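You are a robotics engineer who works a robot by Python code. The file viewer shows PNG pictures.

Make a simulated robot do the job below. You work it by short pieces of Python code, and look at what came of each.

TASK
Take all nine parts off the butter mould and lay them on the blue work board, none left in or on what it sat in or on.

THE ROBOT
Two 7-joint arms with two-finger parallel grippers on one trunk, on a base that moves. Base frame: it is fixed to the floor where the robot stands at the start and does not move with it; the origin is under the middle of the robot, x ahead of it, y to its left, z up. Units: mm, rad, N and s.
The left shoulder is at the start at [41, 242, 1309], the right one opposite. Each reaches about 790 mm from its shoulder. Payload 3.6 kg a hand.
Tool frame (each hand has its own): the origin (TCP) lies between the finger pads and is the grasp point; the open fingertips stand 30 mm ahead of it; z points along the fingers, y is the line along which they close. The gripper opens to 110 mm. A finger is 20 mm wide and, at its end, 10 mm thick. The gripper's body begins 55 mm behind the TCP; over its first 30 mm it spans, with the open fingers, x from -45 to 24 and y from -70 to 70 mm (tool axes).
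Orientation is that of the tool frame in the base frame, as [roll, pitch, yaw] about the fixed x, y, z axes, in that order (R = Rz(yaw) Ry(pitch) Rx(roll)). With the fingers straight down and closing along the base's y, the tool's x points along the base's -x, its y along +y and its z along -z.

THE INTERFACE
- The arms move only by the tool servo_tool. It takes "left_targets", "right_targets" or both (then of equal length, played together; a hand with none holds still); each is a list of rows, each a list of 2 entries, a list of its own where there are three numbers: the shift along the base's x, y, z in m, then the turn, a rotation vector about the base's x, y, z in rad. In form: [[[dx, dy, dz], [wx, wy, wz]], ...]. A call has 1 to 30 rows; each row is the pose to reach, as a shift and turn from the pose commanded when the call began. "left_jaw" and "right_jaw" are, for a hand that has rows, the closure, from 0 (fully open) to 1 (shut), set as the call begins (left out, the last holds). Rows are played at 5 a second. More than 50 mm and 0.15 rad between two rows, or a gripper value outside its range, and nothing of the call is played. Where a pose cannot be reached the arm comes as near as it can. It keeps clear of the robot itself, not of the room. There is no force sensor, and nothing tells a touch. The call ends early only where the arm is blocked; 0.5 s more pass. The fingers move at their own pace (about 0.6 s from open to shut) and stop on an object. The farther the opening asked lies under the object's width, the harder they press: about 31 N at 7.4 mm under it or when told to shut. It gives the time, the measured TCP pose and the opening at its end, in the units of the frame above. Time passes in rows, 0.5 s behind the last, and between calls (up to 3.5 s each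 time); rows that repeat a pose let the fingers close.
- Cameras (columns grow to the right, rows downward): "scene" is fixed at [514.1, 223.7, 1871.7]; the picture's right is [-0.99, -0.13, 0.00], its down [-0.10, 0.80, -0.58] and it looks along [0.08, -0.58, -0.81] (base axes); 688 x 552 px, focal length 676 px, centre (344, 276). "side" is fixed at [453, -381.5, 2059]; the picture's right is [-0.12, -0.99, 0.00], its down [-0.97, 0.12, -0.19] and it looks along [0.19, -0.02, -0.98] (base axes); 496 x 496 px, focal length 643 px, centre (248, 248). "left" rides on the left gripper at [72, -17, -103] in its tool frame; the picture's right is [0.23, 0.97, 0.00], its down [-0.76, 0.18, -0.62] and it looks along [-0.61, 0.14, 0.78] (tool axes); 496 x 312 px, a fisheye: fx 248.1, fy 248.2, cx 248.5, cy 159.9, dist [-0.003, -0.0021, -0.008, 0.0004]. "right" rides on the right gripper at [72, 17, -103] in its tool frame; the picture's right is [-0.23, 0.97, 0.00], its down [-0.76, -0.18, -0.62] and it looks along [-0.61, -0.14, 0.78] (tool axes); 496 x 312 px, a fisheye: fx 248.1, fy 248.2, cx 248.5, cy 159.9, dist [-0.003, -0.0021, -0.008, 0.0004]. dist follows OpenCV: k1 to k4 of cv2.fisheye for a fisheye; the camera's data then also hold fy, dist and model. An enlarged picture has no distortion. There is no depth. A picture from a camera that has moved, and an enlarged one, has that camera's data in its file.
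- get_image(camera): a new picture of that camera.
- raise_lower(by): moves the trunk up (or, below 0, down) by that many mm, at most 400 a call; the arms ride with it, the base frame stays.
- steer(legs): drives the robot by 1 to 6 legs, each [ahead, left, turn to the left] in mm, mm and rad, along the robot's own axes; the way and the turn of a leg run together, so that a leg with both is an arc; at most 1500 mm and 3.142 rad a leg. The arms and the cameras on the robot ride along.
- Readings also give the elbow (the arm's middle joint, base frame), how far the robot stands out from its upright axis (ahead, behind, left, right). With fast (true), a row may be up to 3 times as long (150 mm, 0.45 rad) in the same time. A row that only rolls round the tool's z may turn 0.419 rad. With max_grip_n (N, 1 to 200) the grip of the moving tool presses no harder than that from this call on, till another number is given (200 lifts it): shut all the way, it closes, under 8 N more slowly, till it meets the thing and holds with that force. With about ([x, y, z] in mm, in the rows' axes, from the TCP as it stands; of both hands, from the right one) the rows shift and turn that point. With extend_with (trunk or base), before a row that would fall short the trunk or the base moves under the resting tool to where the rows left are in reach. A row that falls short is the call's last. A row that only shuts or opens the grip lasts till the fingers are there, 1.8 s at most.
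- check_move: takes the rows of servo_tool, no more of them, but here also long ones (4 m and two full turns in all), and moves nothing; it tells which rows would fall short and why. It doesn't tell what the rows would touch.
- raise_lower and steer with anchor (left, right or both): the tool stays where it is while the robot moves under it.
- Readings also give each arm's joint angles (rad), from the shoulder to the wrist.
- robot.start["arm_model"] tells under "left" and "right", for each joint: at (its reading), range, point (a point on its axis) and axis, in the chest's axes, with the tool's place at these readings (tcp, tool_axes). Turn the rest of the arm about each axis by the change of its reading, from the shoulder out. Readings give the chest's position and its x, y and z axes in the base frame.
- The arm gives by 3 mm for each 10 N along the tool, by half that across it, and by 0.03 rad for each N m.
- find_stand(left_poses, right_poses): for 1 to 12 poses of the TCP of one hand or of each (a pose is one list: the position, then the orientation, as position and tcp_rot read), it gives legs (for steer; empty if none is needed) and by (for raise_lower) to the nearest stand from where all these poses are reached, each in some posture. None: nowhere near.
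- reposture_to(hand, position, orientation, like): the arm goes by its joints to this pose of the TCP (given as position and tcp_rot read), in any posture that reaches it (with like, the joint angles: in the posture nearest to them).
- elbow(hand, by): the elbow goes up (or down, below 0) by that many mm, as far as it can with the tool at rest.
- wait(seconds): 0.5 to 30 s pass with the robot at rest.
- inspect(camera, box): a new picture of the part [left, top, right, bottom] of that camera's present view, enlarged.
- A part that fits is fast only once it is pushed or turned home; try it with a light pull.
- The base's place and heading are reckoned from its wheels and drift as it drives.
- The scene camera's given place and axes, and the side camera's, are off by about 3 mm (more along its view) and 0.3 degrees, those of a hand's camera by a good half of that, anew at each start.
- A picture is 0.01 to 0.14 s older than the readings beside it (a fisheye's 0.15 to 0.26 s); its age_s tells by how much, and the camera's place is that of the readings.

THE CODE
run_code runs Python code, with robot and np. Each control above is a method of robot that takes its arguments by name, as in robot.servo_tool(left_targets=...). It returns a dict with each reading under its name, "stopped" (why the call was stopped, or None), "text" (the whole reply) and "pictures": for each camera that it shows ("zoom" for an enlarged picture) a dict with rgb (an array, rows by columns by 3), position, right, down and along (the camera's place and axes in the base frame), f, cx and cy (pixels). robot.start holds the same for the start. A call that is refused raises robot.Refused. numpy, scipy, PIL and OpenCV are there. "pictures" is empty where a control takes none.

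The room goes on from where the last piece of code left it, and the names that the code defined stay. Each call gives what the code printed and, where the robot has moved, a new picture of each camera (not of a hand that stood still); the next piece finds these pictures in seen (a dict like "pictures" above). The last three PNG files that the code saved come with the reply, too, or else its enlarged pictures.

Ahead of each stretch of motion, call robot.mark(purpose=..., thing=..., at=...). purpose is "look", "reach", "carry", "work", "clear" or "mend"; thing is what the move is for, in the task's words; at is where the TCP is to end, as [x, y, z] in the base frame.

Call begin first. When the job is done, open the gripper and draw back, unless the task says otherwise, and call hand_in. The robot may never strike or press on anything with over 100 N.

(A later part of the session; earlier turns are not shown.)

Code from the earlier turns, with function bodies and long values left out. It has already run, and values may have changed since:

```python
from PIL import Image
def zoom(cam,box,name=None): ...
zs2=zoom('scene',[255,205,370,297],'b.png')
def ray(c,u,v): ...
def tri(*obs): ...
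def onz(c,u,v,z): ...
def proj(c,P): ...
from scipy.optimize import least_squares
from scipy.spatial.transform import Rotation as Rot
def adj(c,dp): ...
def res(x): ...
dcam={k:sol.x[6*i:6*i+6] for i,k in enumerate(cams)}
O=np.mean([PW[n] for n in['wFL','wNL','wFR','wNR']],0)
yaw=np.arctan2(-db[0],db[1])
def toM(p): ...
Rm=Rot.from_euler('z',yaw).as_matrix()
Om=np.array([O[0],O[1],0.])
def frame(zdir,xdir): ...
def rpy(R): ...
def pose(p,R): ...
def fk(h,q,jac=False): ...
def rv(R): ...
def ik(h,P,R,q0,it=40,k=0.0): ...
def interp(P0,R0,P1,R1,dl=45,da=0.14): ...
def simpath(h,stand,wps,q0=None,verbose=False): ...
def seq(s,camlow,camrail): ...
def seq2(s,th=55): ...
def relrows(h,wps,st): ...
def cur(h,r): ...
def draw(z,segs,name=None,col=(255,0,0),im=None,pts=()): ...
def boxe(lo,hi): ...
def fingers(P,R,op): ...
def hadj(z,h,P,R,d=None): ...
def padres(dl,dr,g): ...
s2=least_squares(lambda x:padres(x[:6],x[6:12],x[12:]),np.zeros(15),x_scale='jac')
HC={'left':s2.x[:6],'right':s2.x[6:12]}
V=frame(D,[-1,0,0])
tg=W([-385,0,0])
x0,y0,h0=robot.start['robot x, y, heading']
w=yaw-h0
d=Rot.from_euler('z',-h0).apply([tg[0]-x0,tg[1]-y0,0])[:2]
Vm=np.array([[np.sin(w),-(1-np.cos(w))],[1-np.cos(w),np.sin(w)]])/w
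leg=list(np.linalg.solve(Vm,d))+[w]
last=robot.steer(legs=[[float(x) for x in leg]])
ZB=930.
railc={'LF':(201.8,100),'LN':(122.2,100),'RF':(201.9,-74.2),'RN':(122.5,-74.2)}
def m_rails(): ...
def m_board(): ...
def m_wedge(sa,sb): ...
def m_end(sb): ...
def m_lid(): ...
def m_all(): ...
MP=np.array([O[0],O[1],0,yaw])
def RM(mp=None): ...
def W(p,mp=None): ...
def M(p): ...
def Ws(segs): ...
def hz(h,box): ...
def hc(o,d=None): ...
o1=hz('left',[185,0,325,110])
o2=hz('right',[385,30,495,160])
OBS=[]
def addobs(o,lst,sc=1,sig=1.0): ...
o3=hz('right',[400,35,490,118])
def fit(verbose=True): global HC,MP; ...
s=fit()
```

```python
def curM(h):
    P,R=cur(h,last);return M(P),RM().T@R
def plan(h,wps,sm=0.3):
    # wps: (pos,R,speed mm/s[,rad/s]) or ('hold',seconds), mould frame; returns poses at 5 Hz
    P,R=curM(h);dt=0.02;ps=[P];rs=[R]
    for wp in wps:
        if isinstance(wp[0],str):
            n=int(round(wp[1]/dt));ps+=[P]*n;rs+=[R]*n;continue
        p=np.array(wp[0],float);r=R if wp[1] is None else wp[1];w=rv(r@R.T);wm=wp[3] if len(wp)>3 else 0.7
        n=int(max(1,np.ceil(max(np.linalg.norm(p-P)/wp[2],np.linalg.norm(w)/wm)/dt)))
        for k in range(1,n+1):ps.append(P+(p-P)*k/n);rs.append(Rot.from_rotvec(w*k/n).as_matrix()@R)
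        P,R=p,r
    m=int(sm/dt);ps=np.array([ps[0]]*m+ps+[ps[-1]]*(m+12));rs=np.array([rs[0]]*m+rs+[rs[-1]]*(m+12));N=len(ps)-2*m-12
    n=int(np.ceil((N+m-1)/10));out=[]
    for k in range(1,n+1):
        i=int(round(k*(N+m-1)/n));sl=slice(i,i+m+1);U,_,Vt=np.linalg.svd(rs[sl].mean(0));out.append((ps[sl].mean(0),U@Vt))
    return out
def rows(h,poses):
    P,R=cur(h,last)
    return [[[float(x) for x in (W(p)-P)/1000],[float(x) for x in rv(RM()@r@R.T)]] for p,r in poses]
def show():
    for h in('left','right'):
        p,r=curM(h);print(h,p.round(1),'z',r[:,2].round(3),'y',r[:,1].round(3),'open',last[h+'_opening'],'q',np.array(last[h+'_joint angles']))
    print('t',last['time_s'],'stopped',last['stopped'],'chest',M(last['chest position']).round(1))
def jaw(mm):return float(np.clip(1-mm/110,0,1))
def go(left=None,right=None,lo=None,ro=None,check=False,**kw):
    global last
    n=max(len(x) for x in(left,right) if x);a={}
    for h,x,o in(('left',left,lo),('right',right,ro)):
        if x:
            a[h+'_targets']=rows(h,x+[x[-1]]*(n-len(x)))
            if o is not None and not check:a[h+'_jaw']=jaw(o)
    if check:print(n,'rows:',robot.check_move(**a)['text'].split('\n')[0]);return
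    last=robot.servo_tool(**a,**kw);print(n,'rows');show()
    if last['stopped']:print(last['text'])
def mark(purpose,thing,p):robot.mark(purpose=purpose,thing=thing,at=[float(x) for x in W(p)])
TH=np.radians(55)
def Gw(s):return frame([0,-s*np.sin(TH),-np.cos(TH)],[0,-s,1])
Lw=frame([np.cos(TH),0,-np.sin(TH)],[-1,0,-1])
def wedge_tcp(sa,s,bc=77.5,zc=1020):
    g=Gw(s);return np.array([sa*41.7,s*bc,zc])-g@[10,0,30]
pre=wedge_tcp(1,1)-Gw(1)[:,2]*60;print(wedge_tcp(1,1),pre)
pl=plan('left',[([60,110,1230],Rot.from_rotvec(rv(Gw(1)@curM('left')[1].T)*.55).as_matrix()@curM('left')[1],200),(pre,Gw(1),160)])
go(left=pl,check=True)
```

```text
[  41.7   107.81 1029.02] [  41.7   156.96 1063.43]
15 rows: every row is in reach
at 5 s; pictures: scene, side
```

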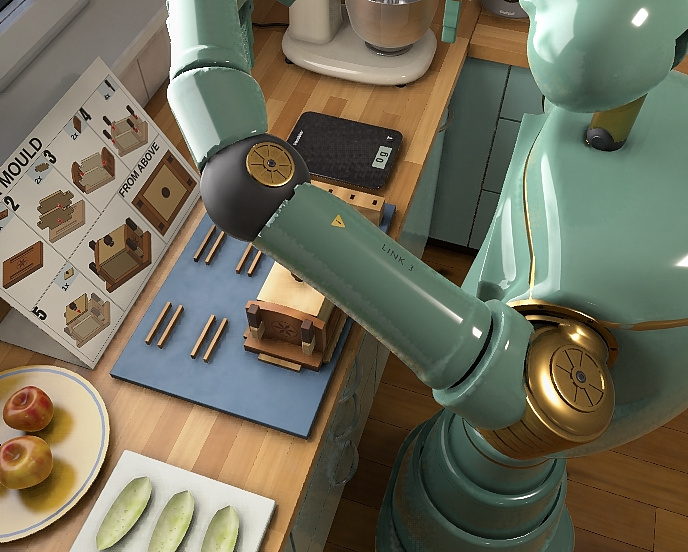

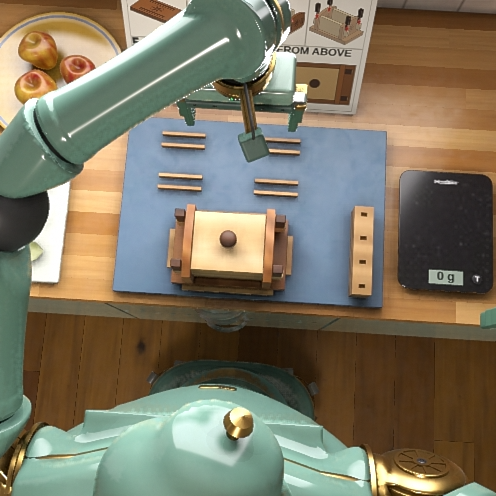

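```python
mark('reach','wedge',pre);go(left=pl,lo=36)
tgt=np.array([0,0,1125.])
mark('reach','lid',tgt)
last=robot.reposture_to(hand='right',position=[float(x) for x in W(tgt)],orientation=rpy(RM()@V),like=[1.6,0.26,-1.52,1.8,2.15,-1.92,2.14]);show()
```

```text
15 rows
left [  41.7  157.3 1063.4] z [-0.   -0.82 -0.57] y [-1.  0.  0.] open 36.4 q [ 1.06  1.02 -1.29  1.81  2.39 -1.02  2.22]
right [-124.8 -401.2 1278.1] z [-0.  0. -1.] y [-0.  1.  0.] open 110.0 q [ 0.41  2.49 -0.32  2.26  2.78 -1.43  0.62]
t 8.1 stopped None chest [-361.7   -2.2 1315.1]
Traceback (most recent call last):
  File "code19", line 4, in <module>
    last=robot.reposture_to(hand='right',position=[float(x) for x in W(tgt)],orientation=rpy(RM()@V),like=[1.6,0.26,-1.52,1.8,2.15,-1.92,2.14]);show()
Refused: it found no way there; nothing moved
at 8 s; pictures: scene, left, side
```

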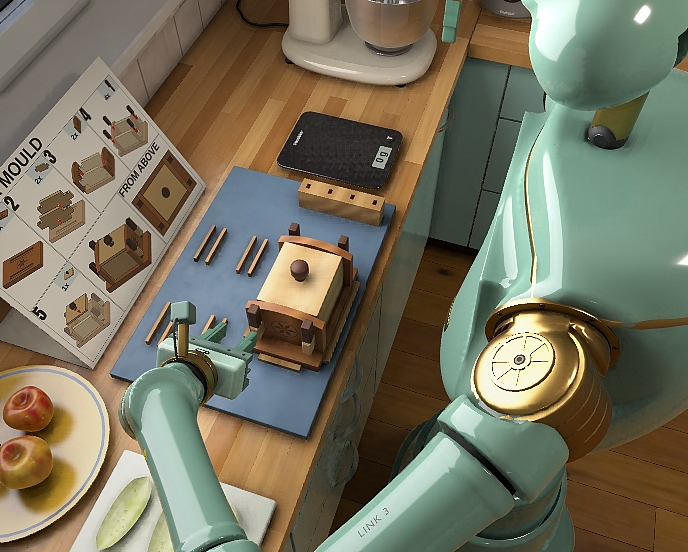

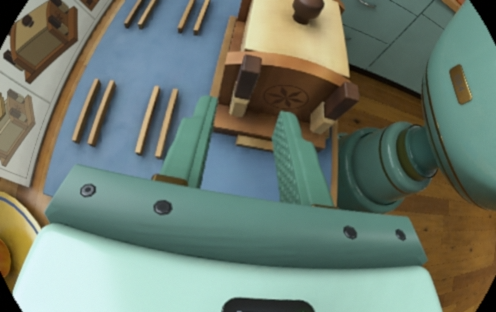

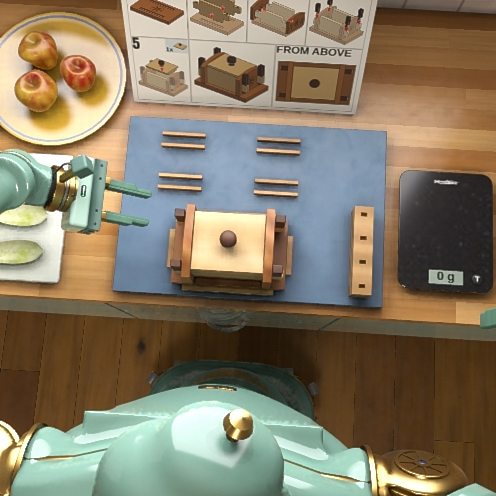

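```python
def ikM(h,p,R,q0):
    Cx=np.array(last['chest axes']).T;Cq=np.array(last['chest position'])
    return ik(h,Cx.T@(W(p)-Cq),Cx.T@RM()@R,q0)
for tgt in([0,0,1160],[0,-60,1180],[0,-140,1200],[-20,-220,1220]):
    q1,e=ikM('right',tgt,V,[1.6,.4,-1.5,1.9,2.2,-1.9,2.1]);print(tgt,q1)
    try:
        mark('reach','lid',tgt)
        last=robot.reposture_to(hand='right',position=[float(x) for x in W(tgt)],orientation=rpy(RM()@V),like=[float(x) for x in q1]);show();break
    except robot.Refused as e:print('refused',e)
```

```text
[0, 0, 1160] [ 1.72  0.23 -1.56  1.79  2.29 -1.93  2.18]
refused it found no way there; nothing moved
[0, -60, 1180] [ 1.77  0.42 -1.55  1.92  2.36 -1.96  2.14]
refused it found no way there; nothing moved
[0, -140, 1200] [ 1.81  0.67 -1.53  2.04  2.44 -2.02  2.05]
left [  41.9  156.8 1063.5] z [-0.   -0.82 -0.57] y [-1.  0.  0.] open 36.4 q [ 1.06  1.02 -1.28  1.81  2.38 -1.02  2.23]
right [   0.7 -140.2 1200.3] z [-0.  0. -1.] y [0. 1. 0.] open 110.0 q [ 1.8   0.67 -1.51  2.04  2.44 -2.03  2.06]
t 11.5 stopped None chest [-361.7   -2.2 1314.7]
at 12 s; pictures: scene, right, side
```

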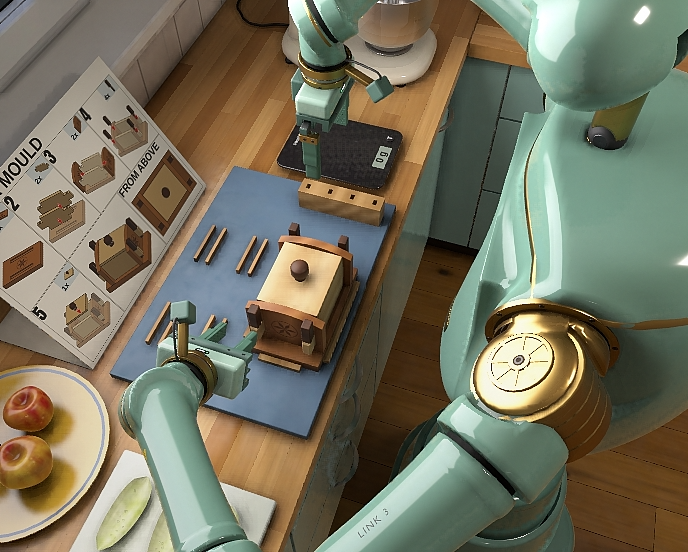

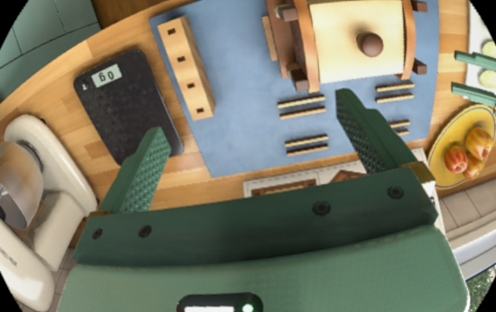

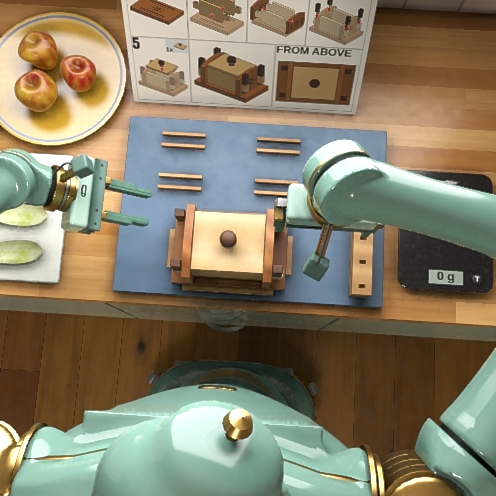

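```python
def big(z,name,segs=None,sc=2):
    im=Image.fromarray(z['rgb']);im=im.resize((im.width*sc,im.height*sc),Image.LANCZOS)
    if segs is not None:
        c=dict(z);c['f']=z['f']*sc;c['cx']=z['cx']*sc;c['cy']=z['cy']*sc
        if 'fy' in c:c['fy']=z['fy']*sc
        draw(c,segs,im=im)
    im.save(name)
o4=hz('left',[215,5,365,155]);o5=hz('right',[262,0,432,165]);o6=hz('left',[65,40,215,190])
big(o4['z'],'a.png');big(o5['z'],'b.png');big(o6['z'],'c.png')
```

```text
at 12 s; pictures: a.png, b.png, c.png
```

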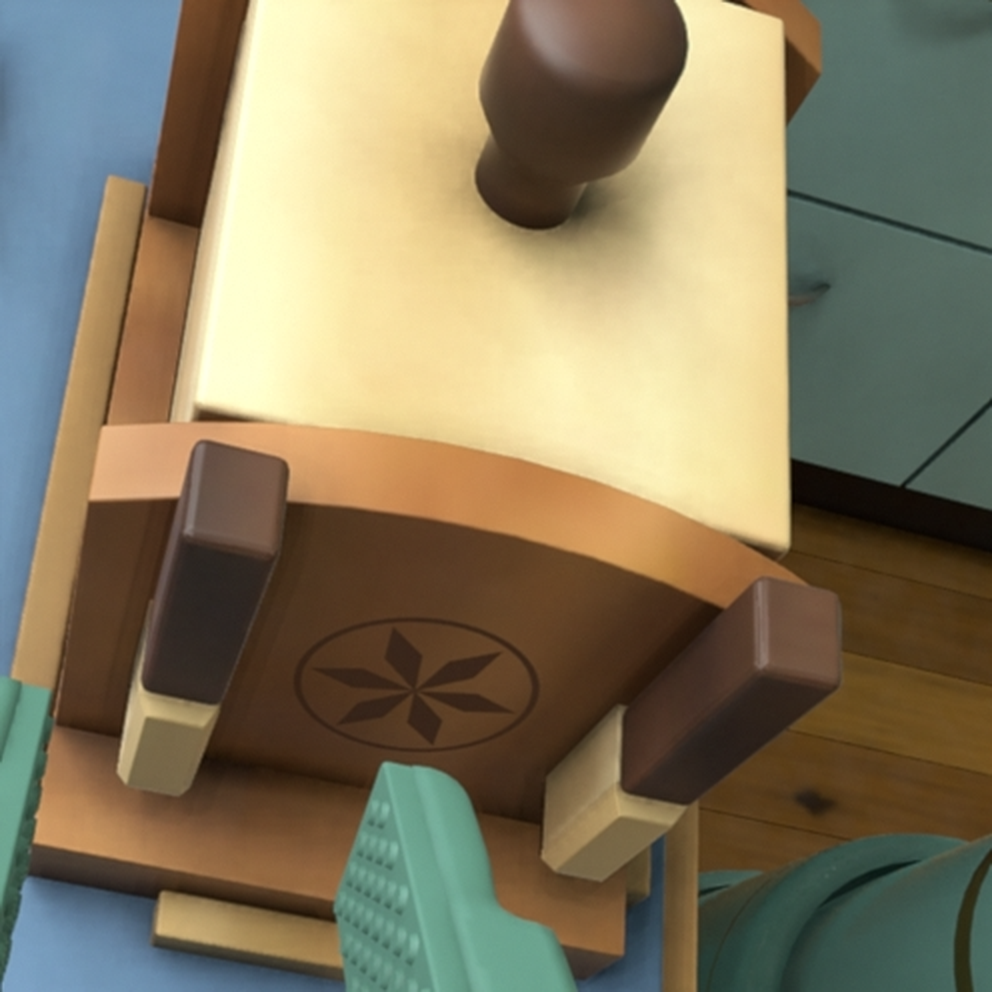

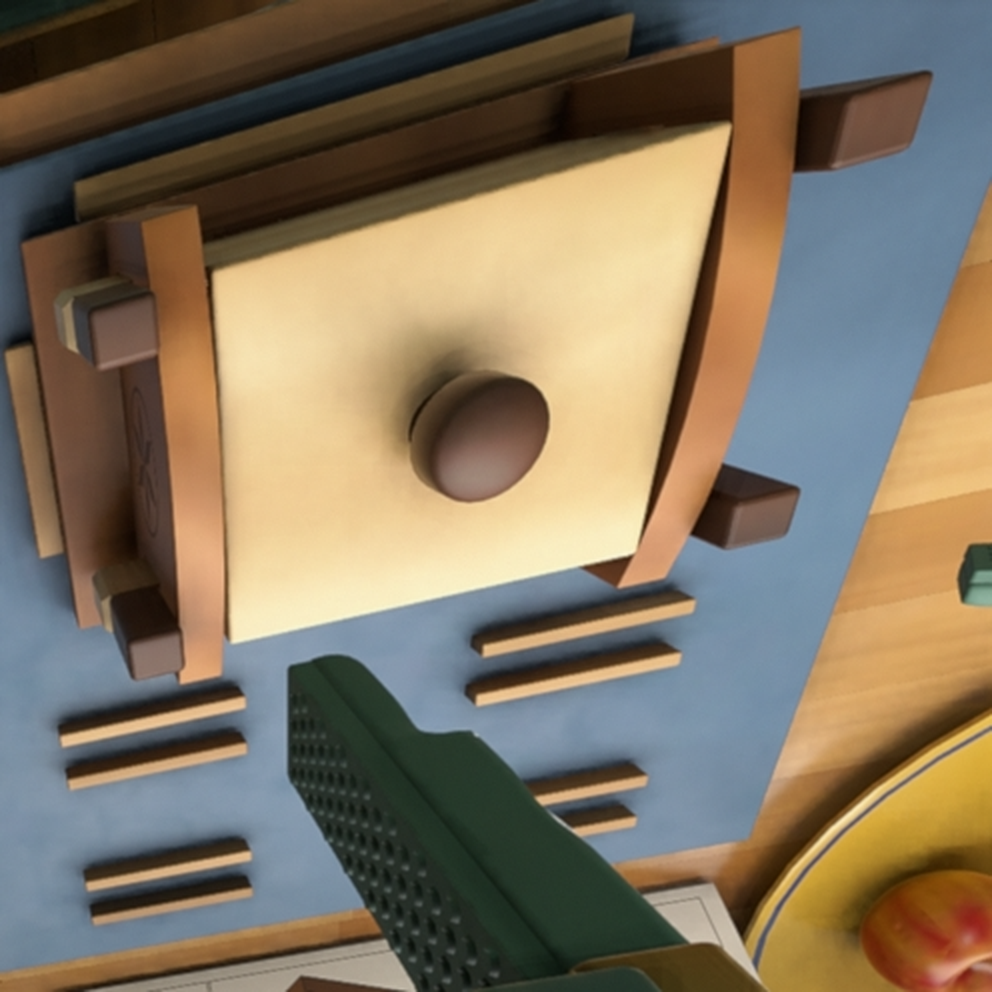

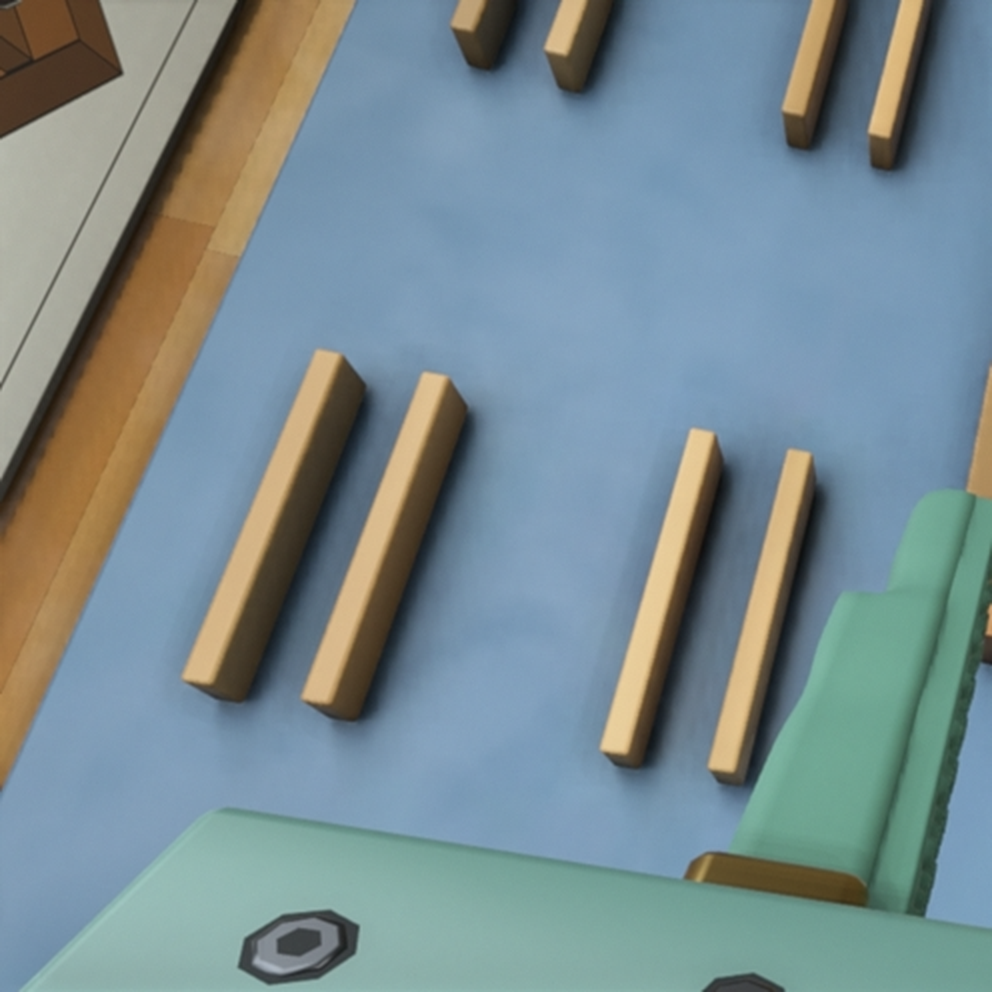

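```python
addobs(o4,[((48.3,59,1024),(195,405)),((-48.3,59,1024),(790,550)),((-48.3,-59,1024),(783,20)),((61.6,60,1017.6),(104,426)),((61.6,74,1017.6),(89,500)),((61.6,74,948),(54,726)),((61.6,-60,948),(150,214)),((41.7,83,1037),(236,500)),((-41.7,83,1037),(799,633)),((-62,99.5,948),(624,957))],2,1.5)
addobs(o5,[((-48.3,-59,1024),(212,271)),((-48.3,59,1024),(730,123)),((48.3,59,1024),(636,554)),((48.3,-59,1024),(230,643)),((-61.6,-74,1017.6),(142,222)),((-61.6,-60,1017.6),(198,206)),((61.6,-74,1017.6),(179,684)),((61.6,-60,1017.6),(221,677)),
((-61.6,60,1017.6),(734,46)),((-61.6,74,1017.6),(801,27)),((61.6,60,1017.6),(617,588)),((61.6,74,1017.6),(664,578)),((-62,-99.5,948),(22,243)),((62,-99.5,948),(80,628)),
((114.5,-114.2,942),(62,748)),((114.5,-34.2,942),(245,707)),((136.5,-114.2,942),(69,789)),((136.5,-34.2,942),(247,752)),((193.9,-114.2,942),(87,891)),((193.9,-34.2,942),(251,860)),((215.9,-114.2,942),(93,924)),((215.9,-34.2,942),(252,895)),
((114.2,60,942),(482,657)),((114.2,140,942),(695,611)),((136.2,60,942),(476,706)),((136.2,140,942),(681,663)),((245.5,204,930),(750,838))],2,1.0)
addobs(o6,[((215.8,60,942),(317,349)),((209.8,60,942),(342,352)),((215.8,140,942),(183,680)),((209.8,140,942),(212,684)),((193.8,60,942),(422,372)),((187.8,60,942),(447,375)),((193.8,140,942),(302,699)),((187.8,140,942),(331,704)),
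((136.2,60,942),(692,429)),((130.2,60,942),(716,432)),((136.2,140,942),(600,750)),((130.2,140,942),(630,755)),((114.2,60,942),(789,449)),((108.2,60,942),(812,452)),((114.2,140,942),(708,769)),((108.2,140,942),(737,774)),((209.8,140,930),(243,702)),((209.8,60,930),(367,386))],2,1.5)
s=fit()
for o,p,uv,sg in OBS[17:]:
    e=proj(hc(o),W(p))-uv;d=np.linalg.norm(W(p)-o['z']['position']);print(o['h'][0],p,(e*d/o['z']['f']).round(1),end=' | ')
big(hc(o4),'a.png',Ws(m_all()));big(hc(o5),'b.png',Ws(m_all()));big(hc(o6),'c.png',Ws(m_all()))
```

```text
MP [ 663.21 -376.5     0.34] -0.1954 L [-0.54  3.12 -1.24] [ 0.34  3.83 -2.31] R [ 3.81 -0.15 -0.94] [-2.92 -3.21 -1.69] [-0.23  1.98 -0.34] rms 0.9141643634887534
l [  48.3   59.  1024. ] [0.2 0.6] | l [ -48.3   59.  1024. ] [-0.9  0.9] | l [ -48.3  -59.  1024. ] [-0.8  1.4] | l [  61.6   60.  1017.6] [-0.2 -0.5] | l [  61.6   74.  1017.6] [-0.1 -0.1] | l [ 61.6  74.  948. ] [ 0.2 -0. ] | l [ 61.6 -60.  948. ] [-0.6  0.5] | l [  41.7   83.  1037. ] [ 0.3 -0.7] | l [ -41.7   83.  1037. ] [ 0.2 -0.6] | l [-62.   99.5 948. ] [-0.2 -0.4] | r [ -48.3  -59.  1024. ] [-0. -0.] | r [ -48.3   59.  1024. ] [0.6 0.2] | r [  48.3   59.  1024. ] [-0.6 -0.9] | r [  48.3  -59.  1024. ] [-0.5  0. ] | r [ -61.6  -74.  1017.6] [-0.1  0. ] | r [ -61.6  -60.  1017.6] [ 0.3 -0.2] | r [  61.6  -74.  1017.6] [0.2 0.3] | r [  61.6  -60.  1017.6] [ 0.5 -0.6] | r [ -61.6   60.  1017.6] [0.2 0.7] | r [ -61.6   74.  1017.6] [0.7 0.3] | r [  61.6   60.  1017.6] [-0.5  0.3] | r [  61.6   74.  1017.6] [ 0.3 -0. ] | r [-62.  -99.5 948. ] [-0.1  0.4] | r [ 62.  -99.5 948. ] [-0.4  0.4] | r [ 114.5 -114.2  942. ] [-0.3 -0.2] | r [114.5 -34.2 942. ] [1.1 0.3] | r [ 136.5 -114.2  942. ] [-0.   0.8] | r [136.5 -34.2 942. ] [0.9 0.7] | r [ 193.9 -114.2  942. ] [-0.2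 -0.1] | r [193.9 -34.2 942. ] [ 0.7 -0.4] | r [ 215.9 -114.2  942. ] [-0.2  0.6] | r [215.9 -34.2 942. ] [0.8 0.2] | r [114.2  60.  942. ] [-0.5 -0. ] | r [114.2 140.  942. ] [-1.1  0.2] | r [136.2  60.  942. ] [-0.8 -0. ] | r [136.2 140.  942. ] [-1.3  0.3] | r [245.5 204.  930. ] [-1.8 -1.1] | l [215.8  60.  942. ] [-0.1 -1. ] | l [209.8  60.  942. ] [ 1.2 -0. ] | l [215.8 140.  942. ] [-1.3  0.2] | l [209.8 140.  942. ] [-0.2  0.6] | l [193.8  60.  942. ] [ 0.5 -1. ] | l [187.8  60.  942. ] [ 1.5 -0.1] | l [193.8 140.  942. ] [-0.9  0.5] | l [187.8 140.  942. ] [-0.1  0.6] | l [136.2  60.  942. ] [-0.2 -0.9] | l [130.2  60.  942. ] [ 0.5 -0.2] | l [136.2 140.  942. ] [-0.5  0.4] | l [130.2 140.  942. ] [-0.5  0.4] | l [114.2  60.  942. ] [-0.  -0.7] | l [108.2  60.  942. ] [ 0.8 -0.1] | l [114.2 140.  942. ] [-0.3  0.2] | l [108.2 140.  942. ] [-0.3  0.2] | l [209.8 140.  930. ] [0.8 1.2] | l [209.8  60.  930. ] [ 1.4 -0.2] |
at 12 s; pictures: a.png, b.png, c.png
```

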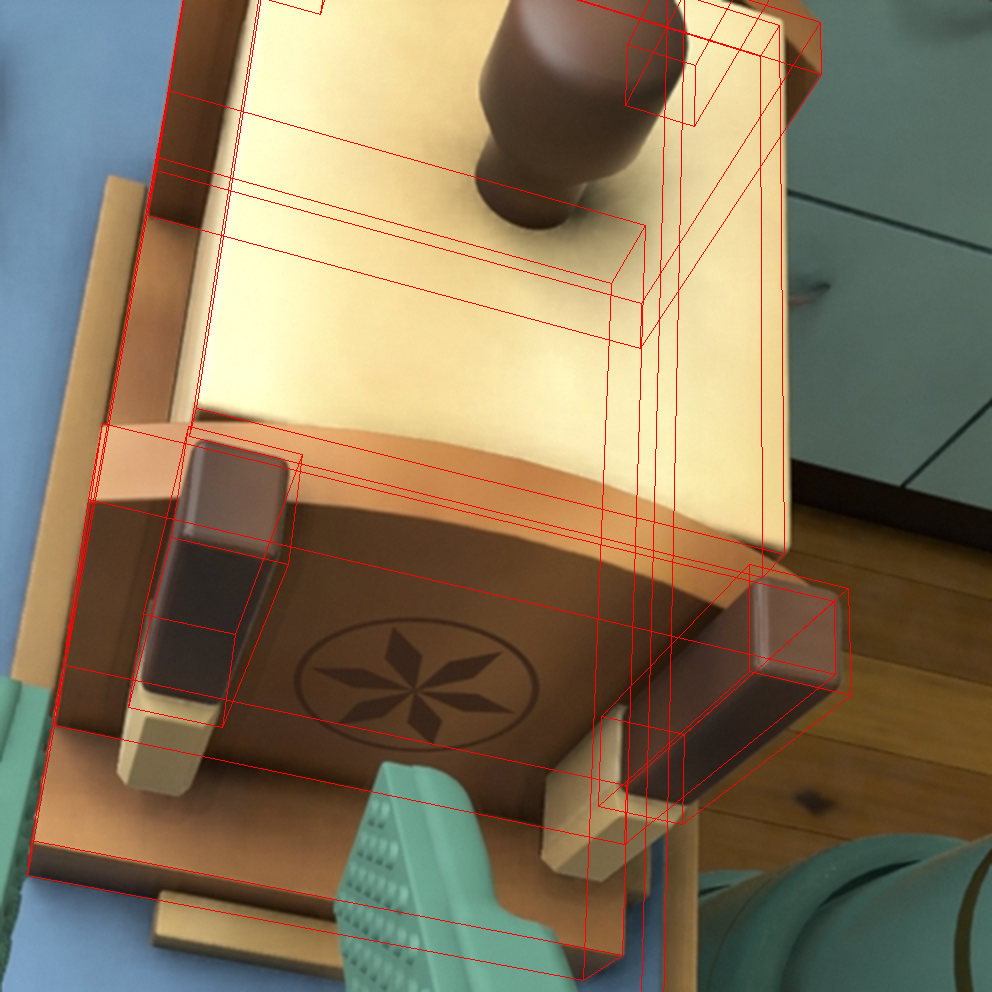

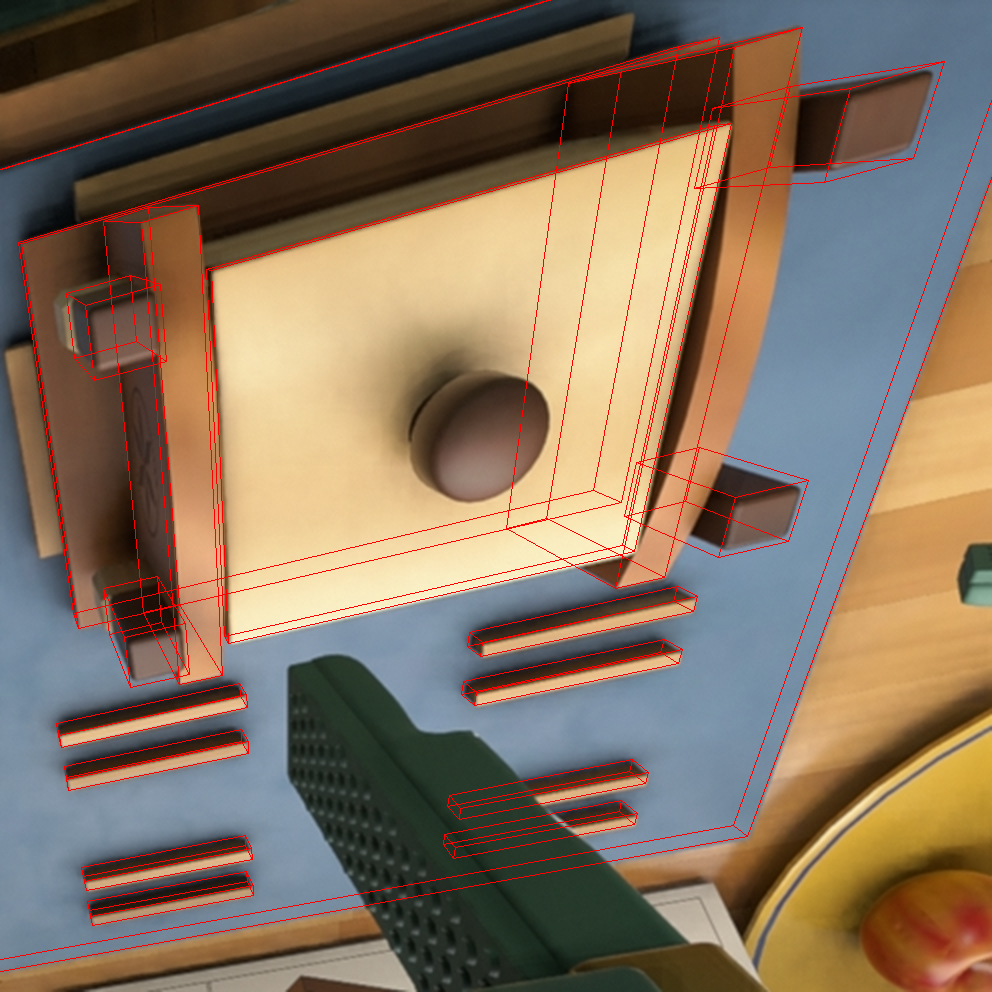

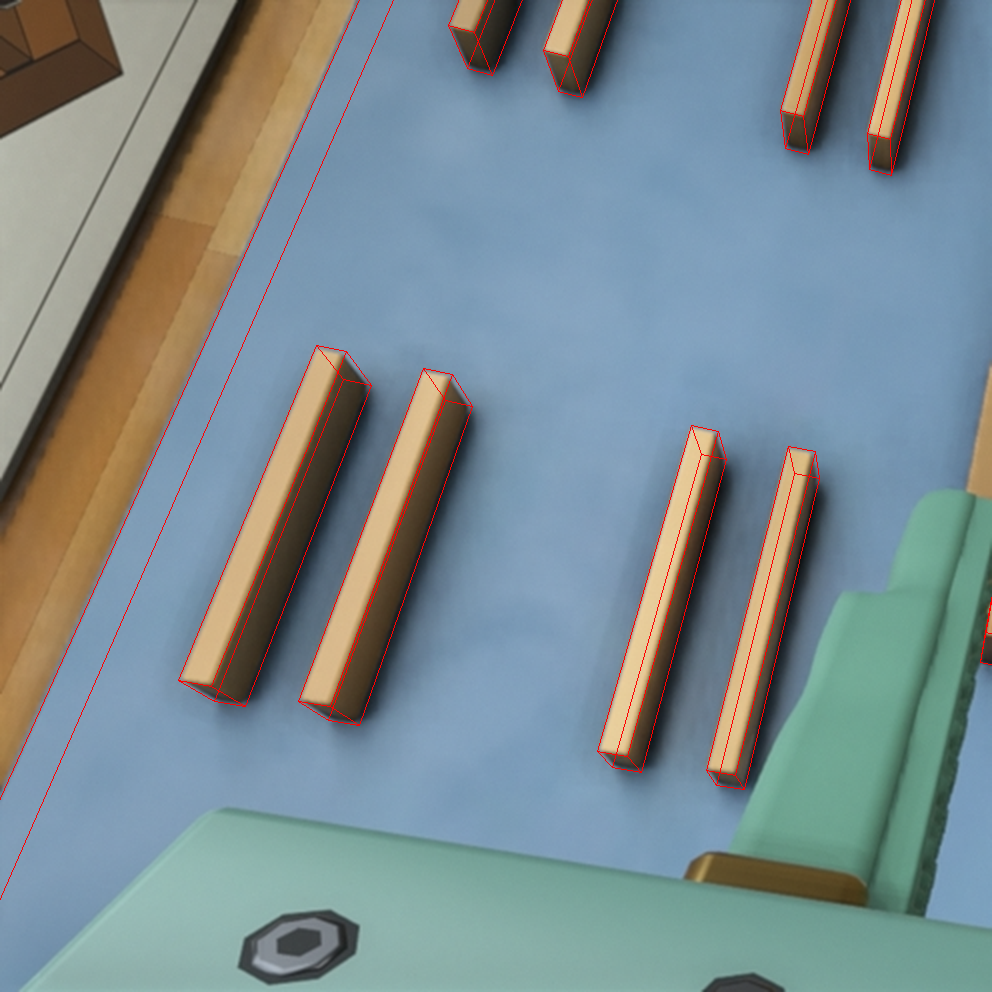

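```python
def circ(c,r,n=24):
    p=[np.array(c,float)+[r*np.cos(t),r*np.sin(t),0] for t in np.linspace(0,2*np.pi,n+1)];return list(zip(p[:-1],p[1:]))
def m_wedge(sa,sb):return boxe([sa*41.7-6.8,sb*83-8.5,997],[sa*41.7+6.8,sb*83+8.5,1037])
kn=circ([0,0,1024],9)+circ([0,0,1036],13)+circ([0,0,1052],13)
o7=hz('left',[275,0,345,70]);big(hc(o7),'a.png',Ws(kn),sc=1)
Wt=lambda p:Rm@np.array(p,float)+Om   # true world, for the fixed cameras
def Wts(segs):return [(Wt(p),Wt(q)) for p,q in segs]
def fz_(cam,box):return adj(zoom(cam,box),dcam['S' if cam=='scene' else 'T'])
big(adj(zs2,dcam['S']),'b.png',Wts(kn),sc=1)
pl=plan('right',[([0,0,1110],V,200),([0,0,1061],V,110)]);go(right=pl,check=True)
```

```text
8 rows: every row is in reach
at 12 s; pictures: scene, side, a.png, b.png
```

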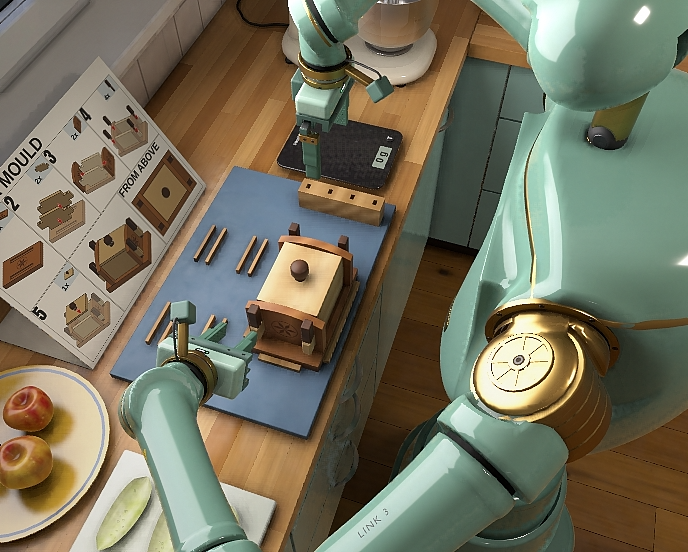

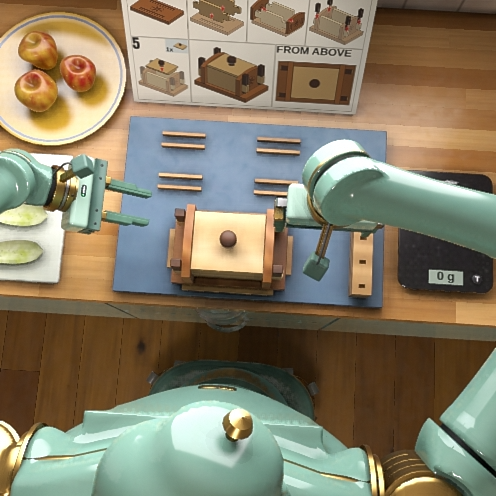

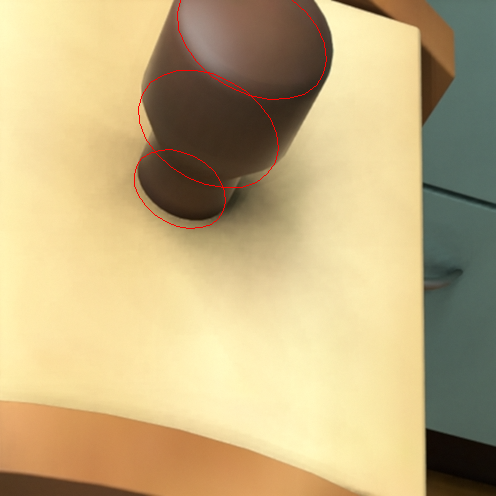

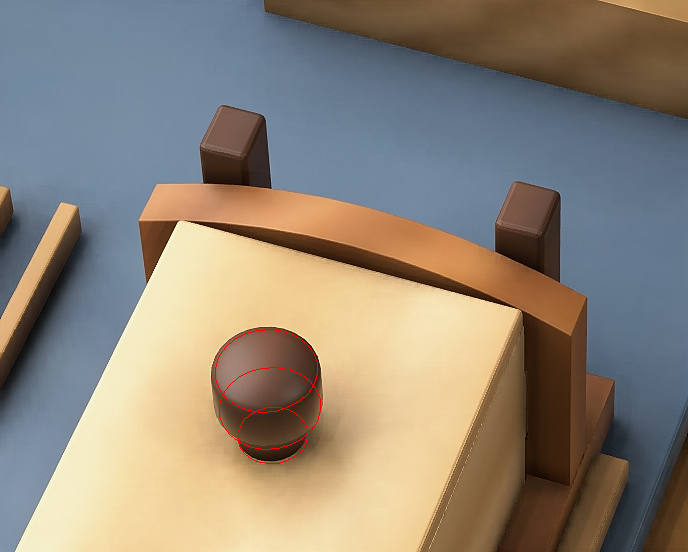

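```python
mark('reach','lid',[0,0,1060])
pl=plan('right',[([0,0,1112],V,200),([0,0,1060],V,100)]);go(right=pl,ro=48)
def grip(h,mm=0,n=1,**kw):
    global last
    last=robot.servo_tool(**{h+'_targets':[[[0,0,0],[0,0,0]]]*n,h+'_jaw':jaw(mm)},**kw);show()
o8=hz('right',[175,30,325,180]);P,R=cur('right',last);big(hc(o8),'a.png',Ws(kn)+fingers(P,R,last['right_opening']))
```

```text
9 rows
left [  44.2  158.2 1060.5] z [-0.01 -0.82 -0.57] y [-1.    0.01  0.  ] open 36.4 q [ 1.06  1.02 -1.28  1.82  2.38 -1.03  2.24]
right [  -1.6    1.6 1059.6] z [ 0.01 -0.   -1.  ] y [-0.  1. -0.] open 48.0 q [ 1.52  0.23 -1.64  1.8   2.02 -1.82  2.14]
t 13.7 stopped None chest [-358.7    0.  1307.7]
at 14 s; pictures: scene, right, side, a.png
```

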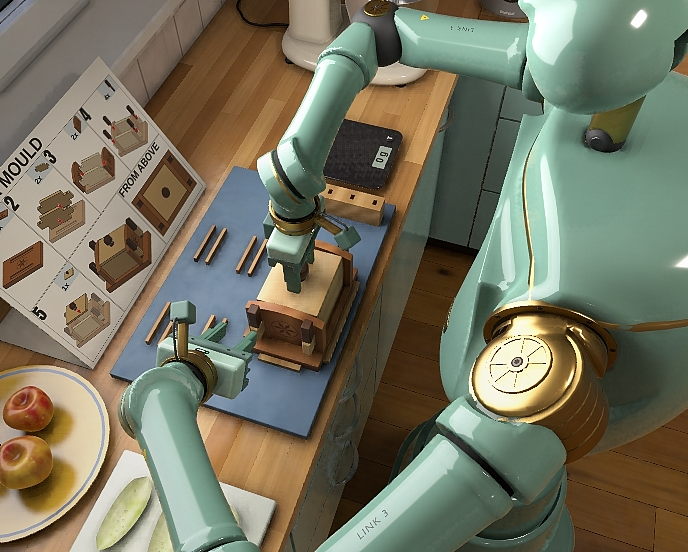

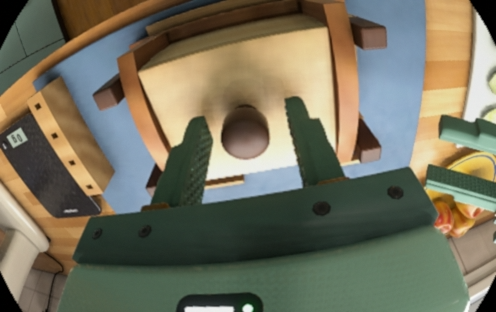

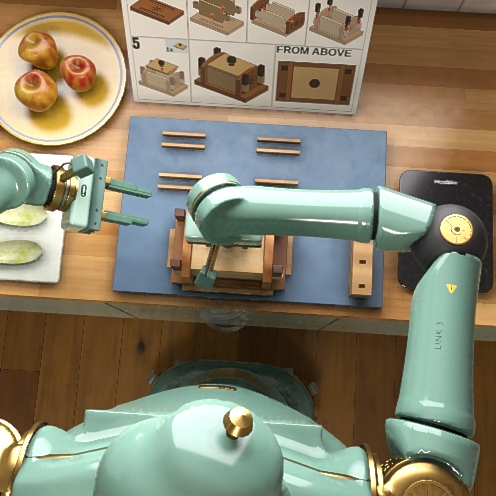

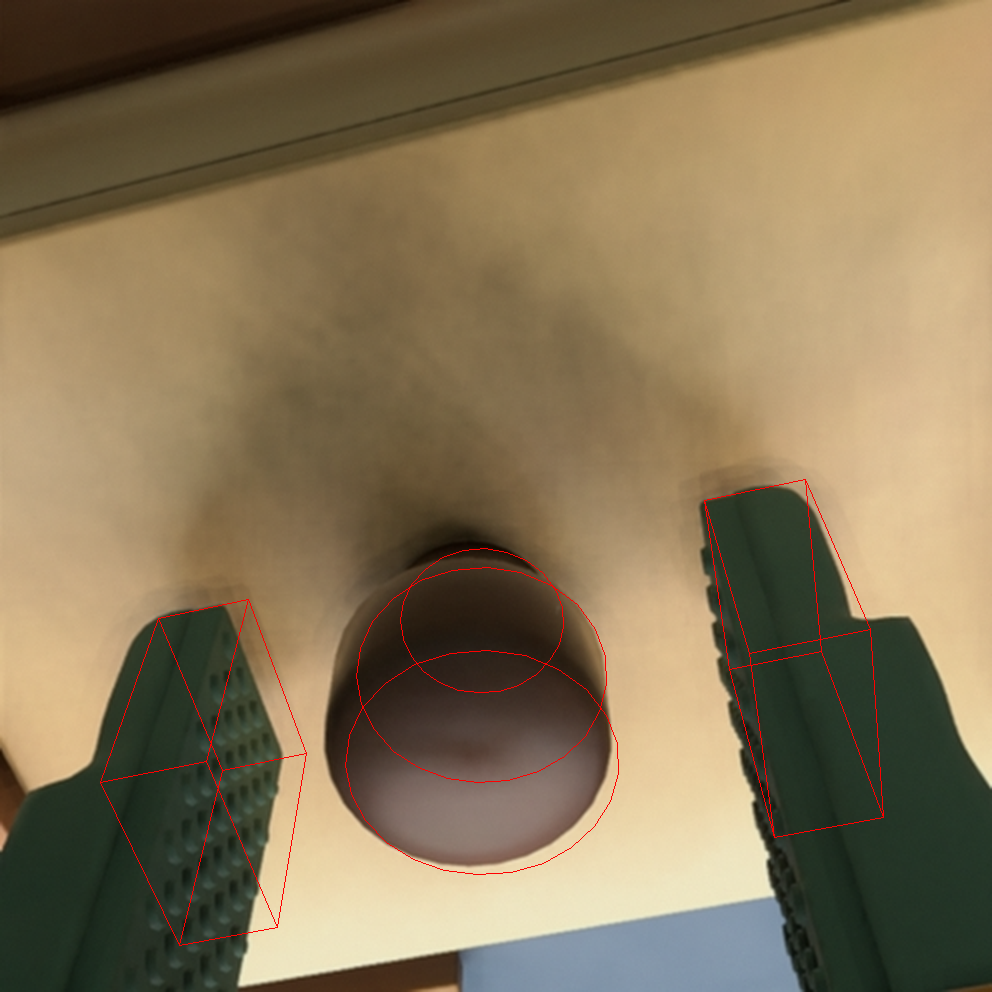

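```python
TC={}
for h in('left','right'):
    c=robot.start['pictures'][h];P,R=cur(h,robot.start);Rc=np.c_[c['right'],c['down'],c['along']]
    TC[h]=(R.T@(c['position']-P),R.T@Rc);print(h,TC[h][0])
def tcp_from(h,c):
    Rc=np.c_[c['right'],c['down'],c['along']];U,_,Vt=np.linalg.svd(Rc@TC[h][1].T);R=U@Vt
    return np.array(c['position'])-R@TC[h][0],R
P,R=tcp_from('right',o8['z']);print(M(P),(RM().T@R).round(3))
r=robot.get_image(camera='left');print(r['text']);P,R=tcp_from('left',r['pictures']['left']);print(M(P))
r=robot.get_image(camera='right');P,R=tcp_from('right',r['pictures']['right']);print(M(P))
def hz(h,box):
    z=zoom(h,box);P,R=tcp_from(h,z);return dict(z=z,h=h,P=P,R=R)
o8=hz('right',[175,30,325,180]);o9=hz('right',[90,0,390,210]);big(hc(o9),'b.png',Ws(m_all()));big(hc(o9),'c.png')
big(hc(o8),'a.png',Ws(kn)+fingers(o8['P'],o8['R'],48))
```

```text
left [  72.5   -18.93 -103.22]
right [  71.28   17.95 -104.94]
[  -1.25   -0.19 1058.26] [[-1.   -0.01  0.  ]
 [-0.01  1.   -0.  ]
 [-0.   -0.   -1.  ]]
taken
[  42.    156.86 1060.61]
[  -1.25   -0.19 1058.26]
at 14 s; pictures: b.png, c.png, a.png
```

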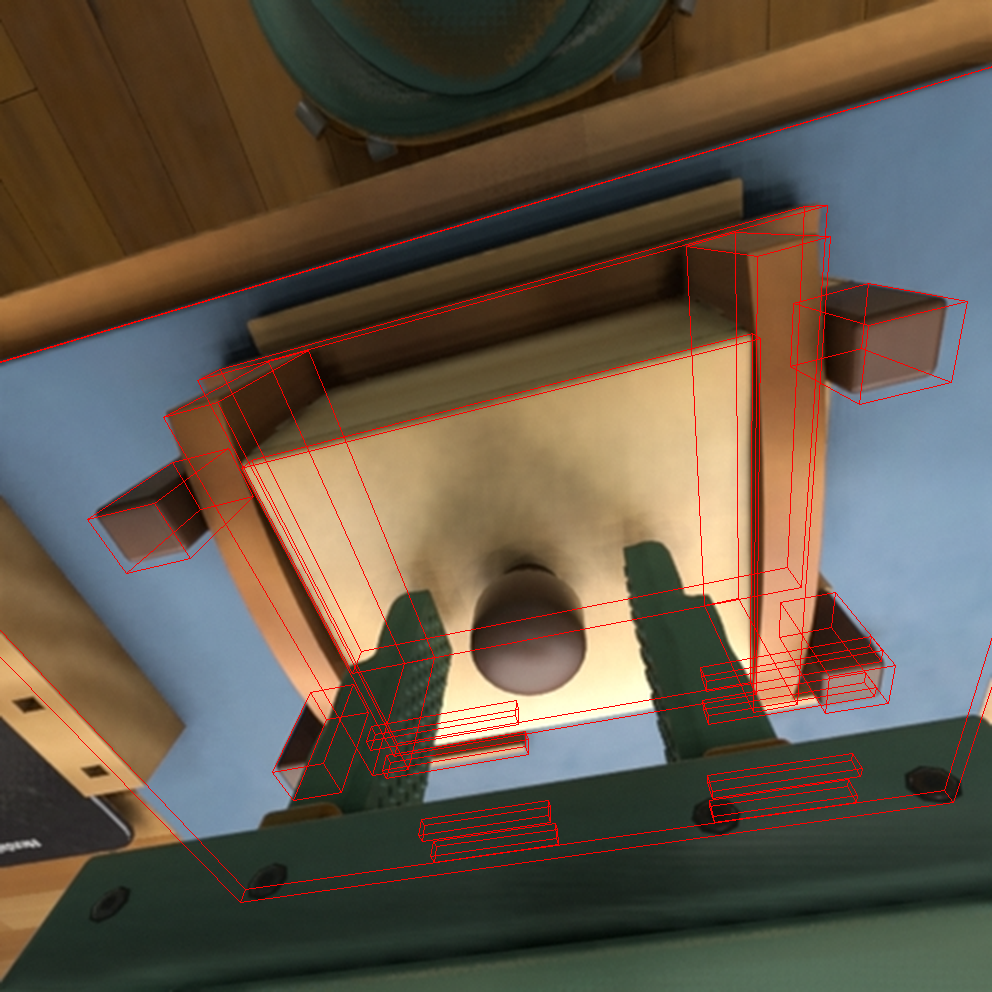

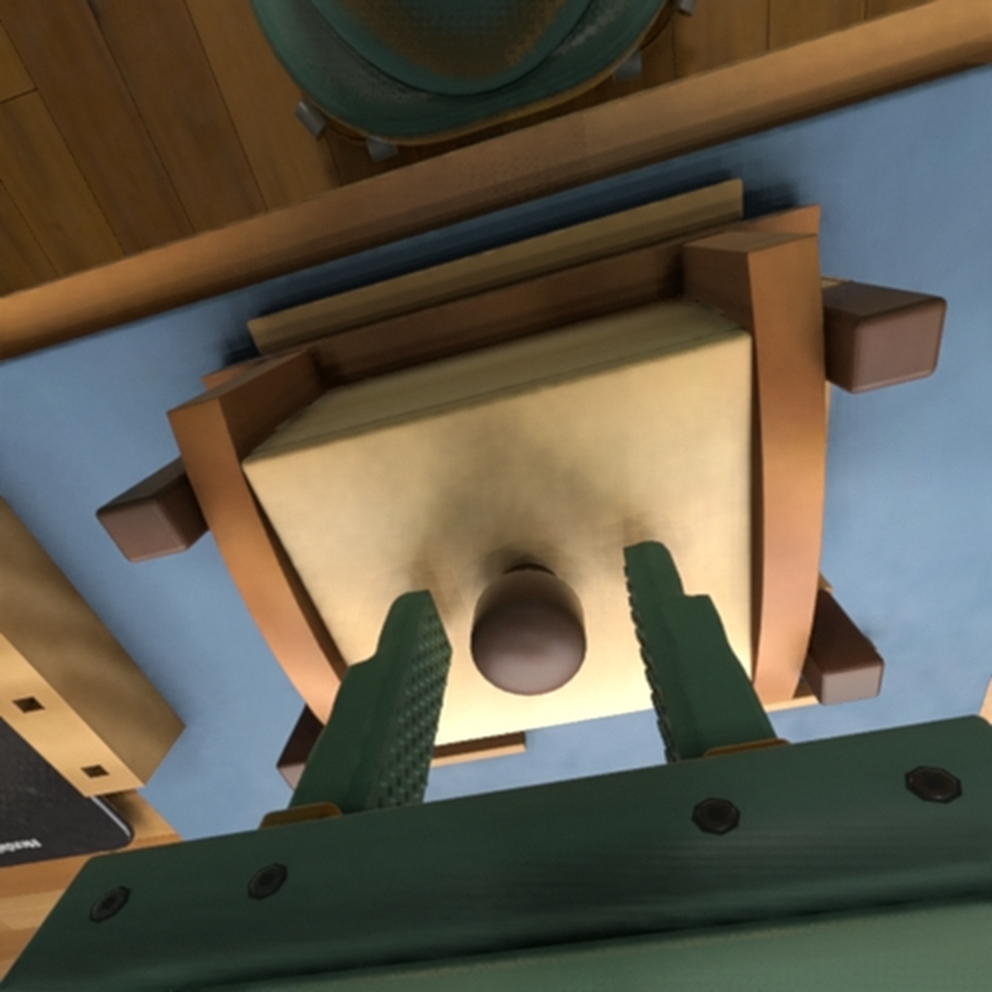

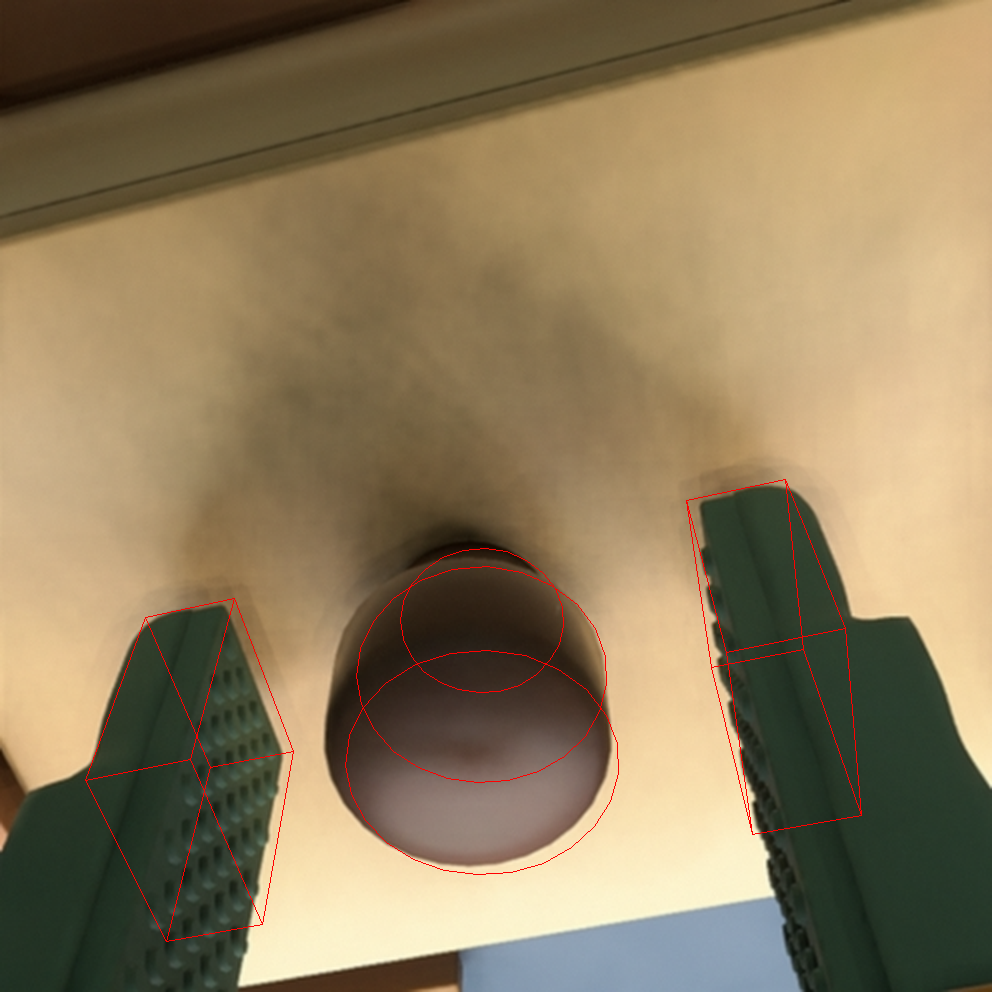

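```python
np.set_printoptions(precision=3)
def tcrel(h,c,P,R):
    Rc=np.c_[c['right'],c['down'],c['along']];return R.T@(c['position']-P),rv(R.T@Rc@TC[h][1].T)*1000
print(last['pictures'].keys())
for h in last['pictures']:
    if h in('left','right'):print(h,tcrel(h,last['pictures'][h],*cur(h,last)),last['pictures'][h]['position'],seen[h]['position'],o8['z']['position'])
for o in(o1,o2,o4,o5):print(o['h'],tcrel(o['h'],o['z'],o['P'],o['R']))
print(TC['left'][1].T,TC['right'][1].T)
Cx=np.array(last['chest axes']).T;Cq=np.array(last['chest position'])
for h in('left','right'):
    print(h,M(Cx@fk(h,last[h+'_joint angles'])[0]+Cq),curM(h)[0])
r=robot.check_move(right_targets=[[[0,0,0],[0,0,0]]]);print(r.keys(),r['text'])
```

```text
dict_keys([])
left (array([  72.077,  -17.141, -102.345]), array([ 0.447, -1.216,  2.963]))
right (array([  73.042,   17.074, -102.7  ]), array([ 1.681,  1.317, -1.763]))
left (array([  73.65 ,  -16.564, -101.986]), array([-0.475, -1.522,  2.011]))
right (array([  72.204,   17.724, -103.773]), array([-0.063, -0.102, -2.278]))
[[ 0.228  0.974 -0.   ]
 [-0.762  0.178 -0.623]
 [-0.606  0.142  0.782]] [[-0.229  0.973 -0.   ]
 [-0.76  -0.179 -0.625]
 [-0.608 -0.143  0.781]]
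left [  43.473  158.089 1058.964] [  44.211  158.195 1060.459]
right [  -1.249    0.673 1058.405] [  -1.556    1.627 1059.559]
dict_keys(['stopped', 'text', 'every row is in reach', 'pictures']) every row is in reach
at 14 s; pictures: scene, side
```

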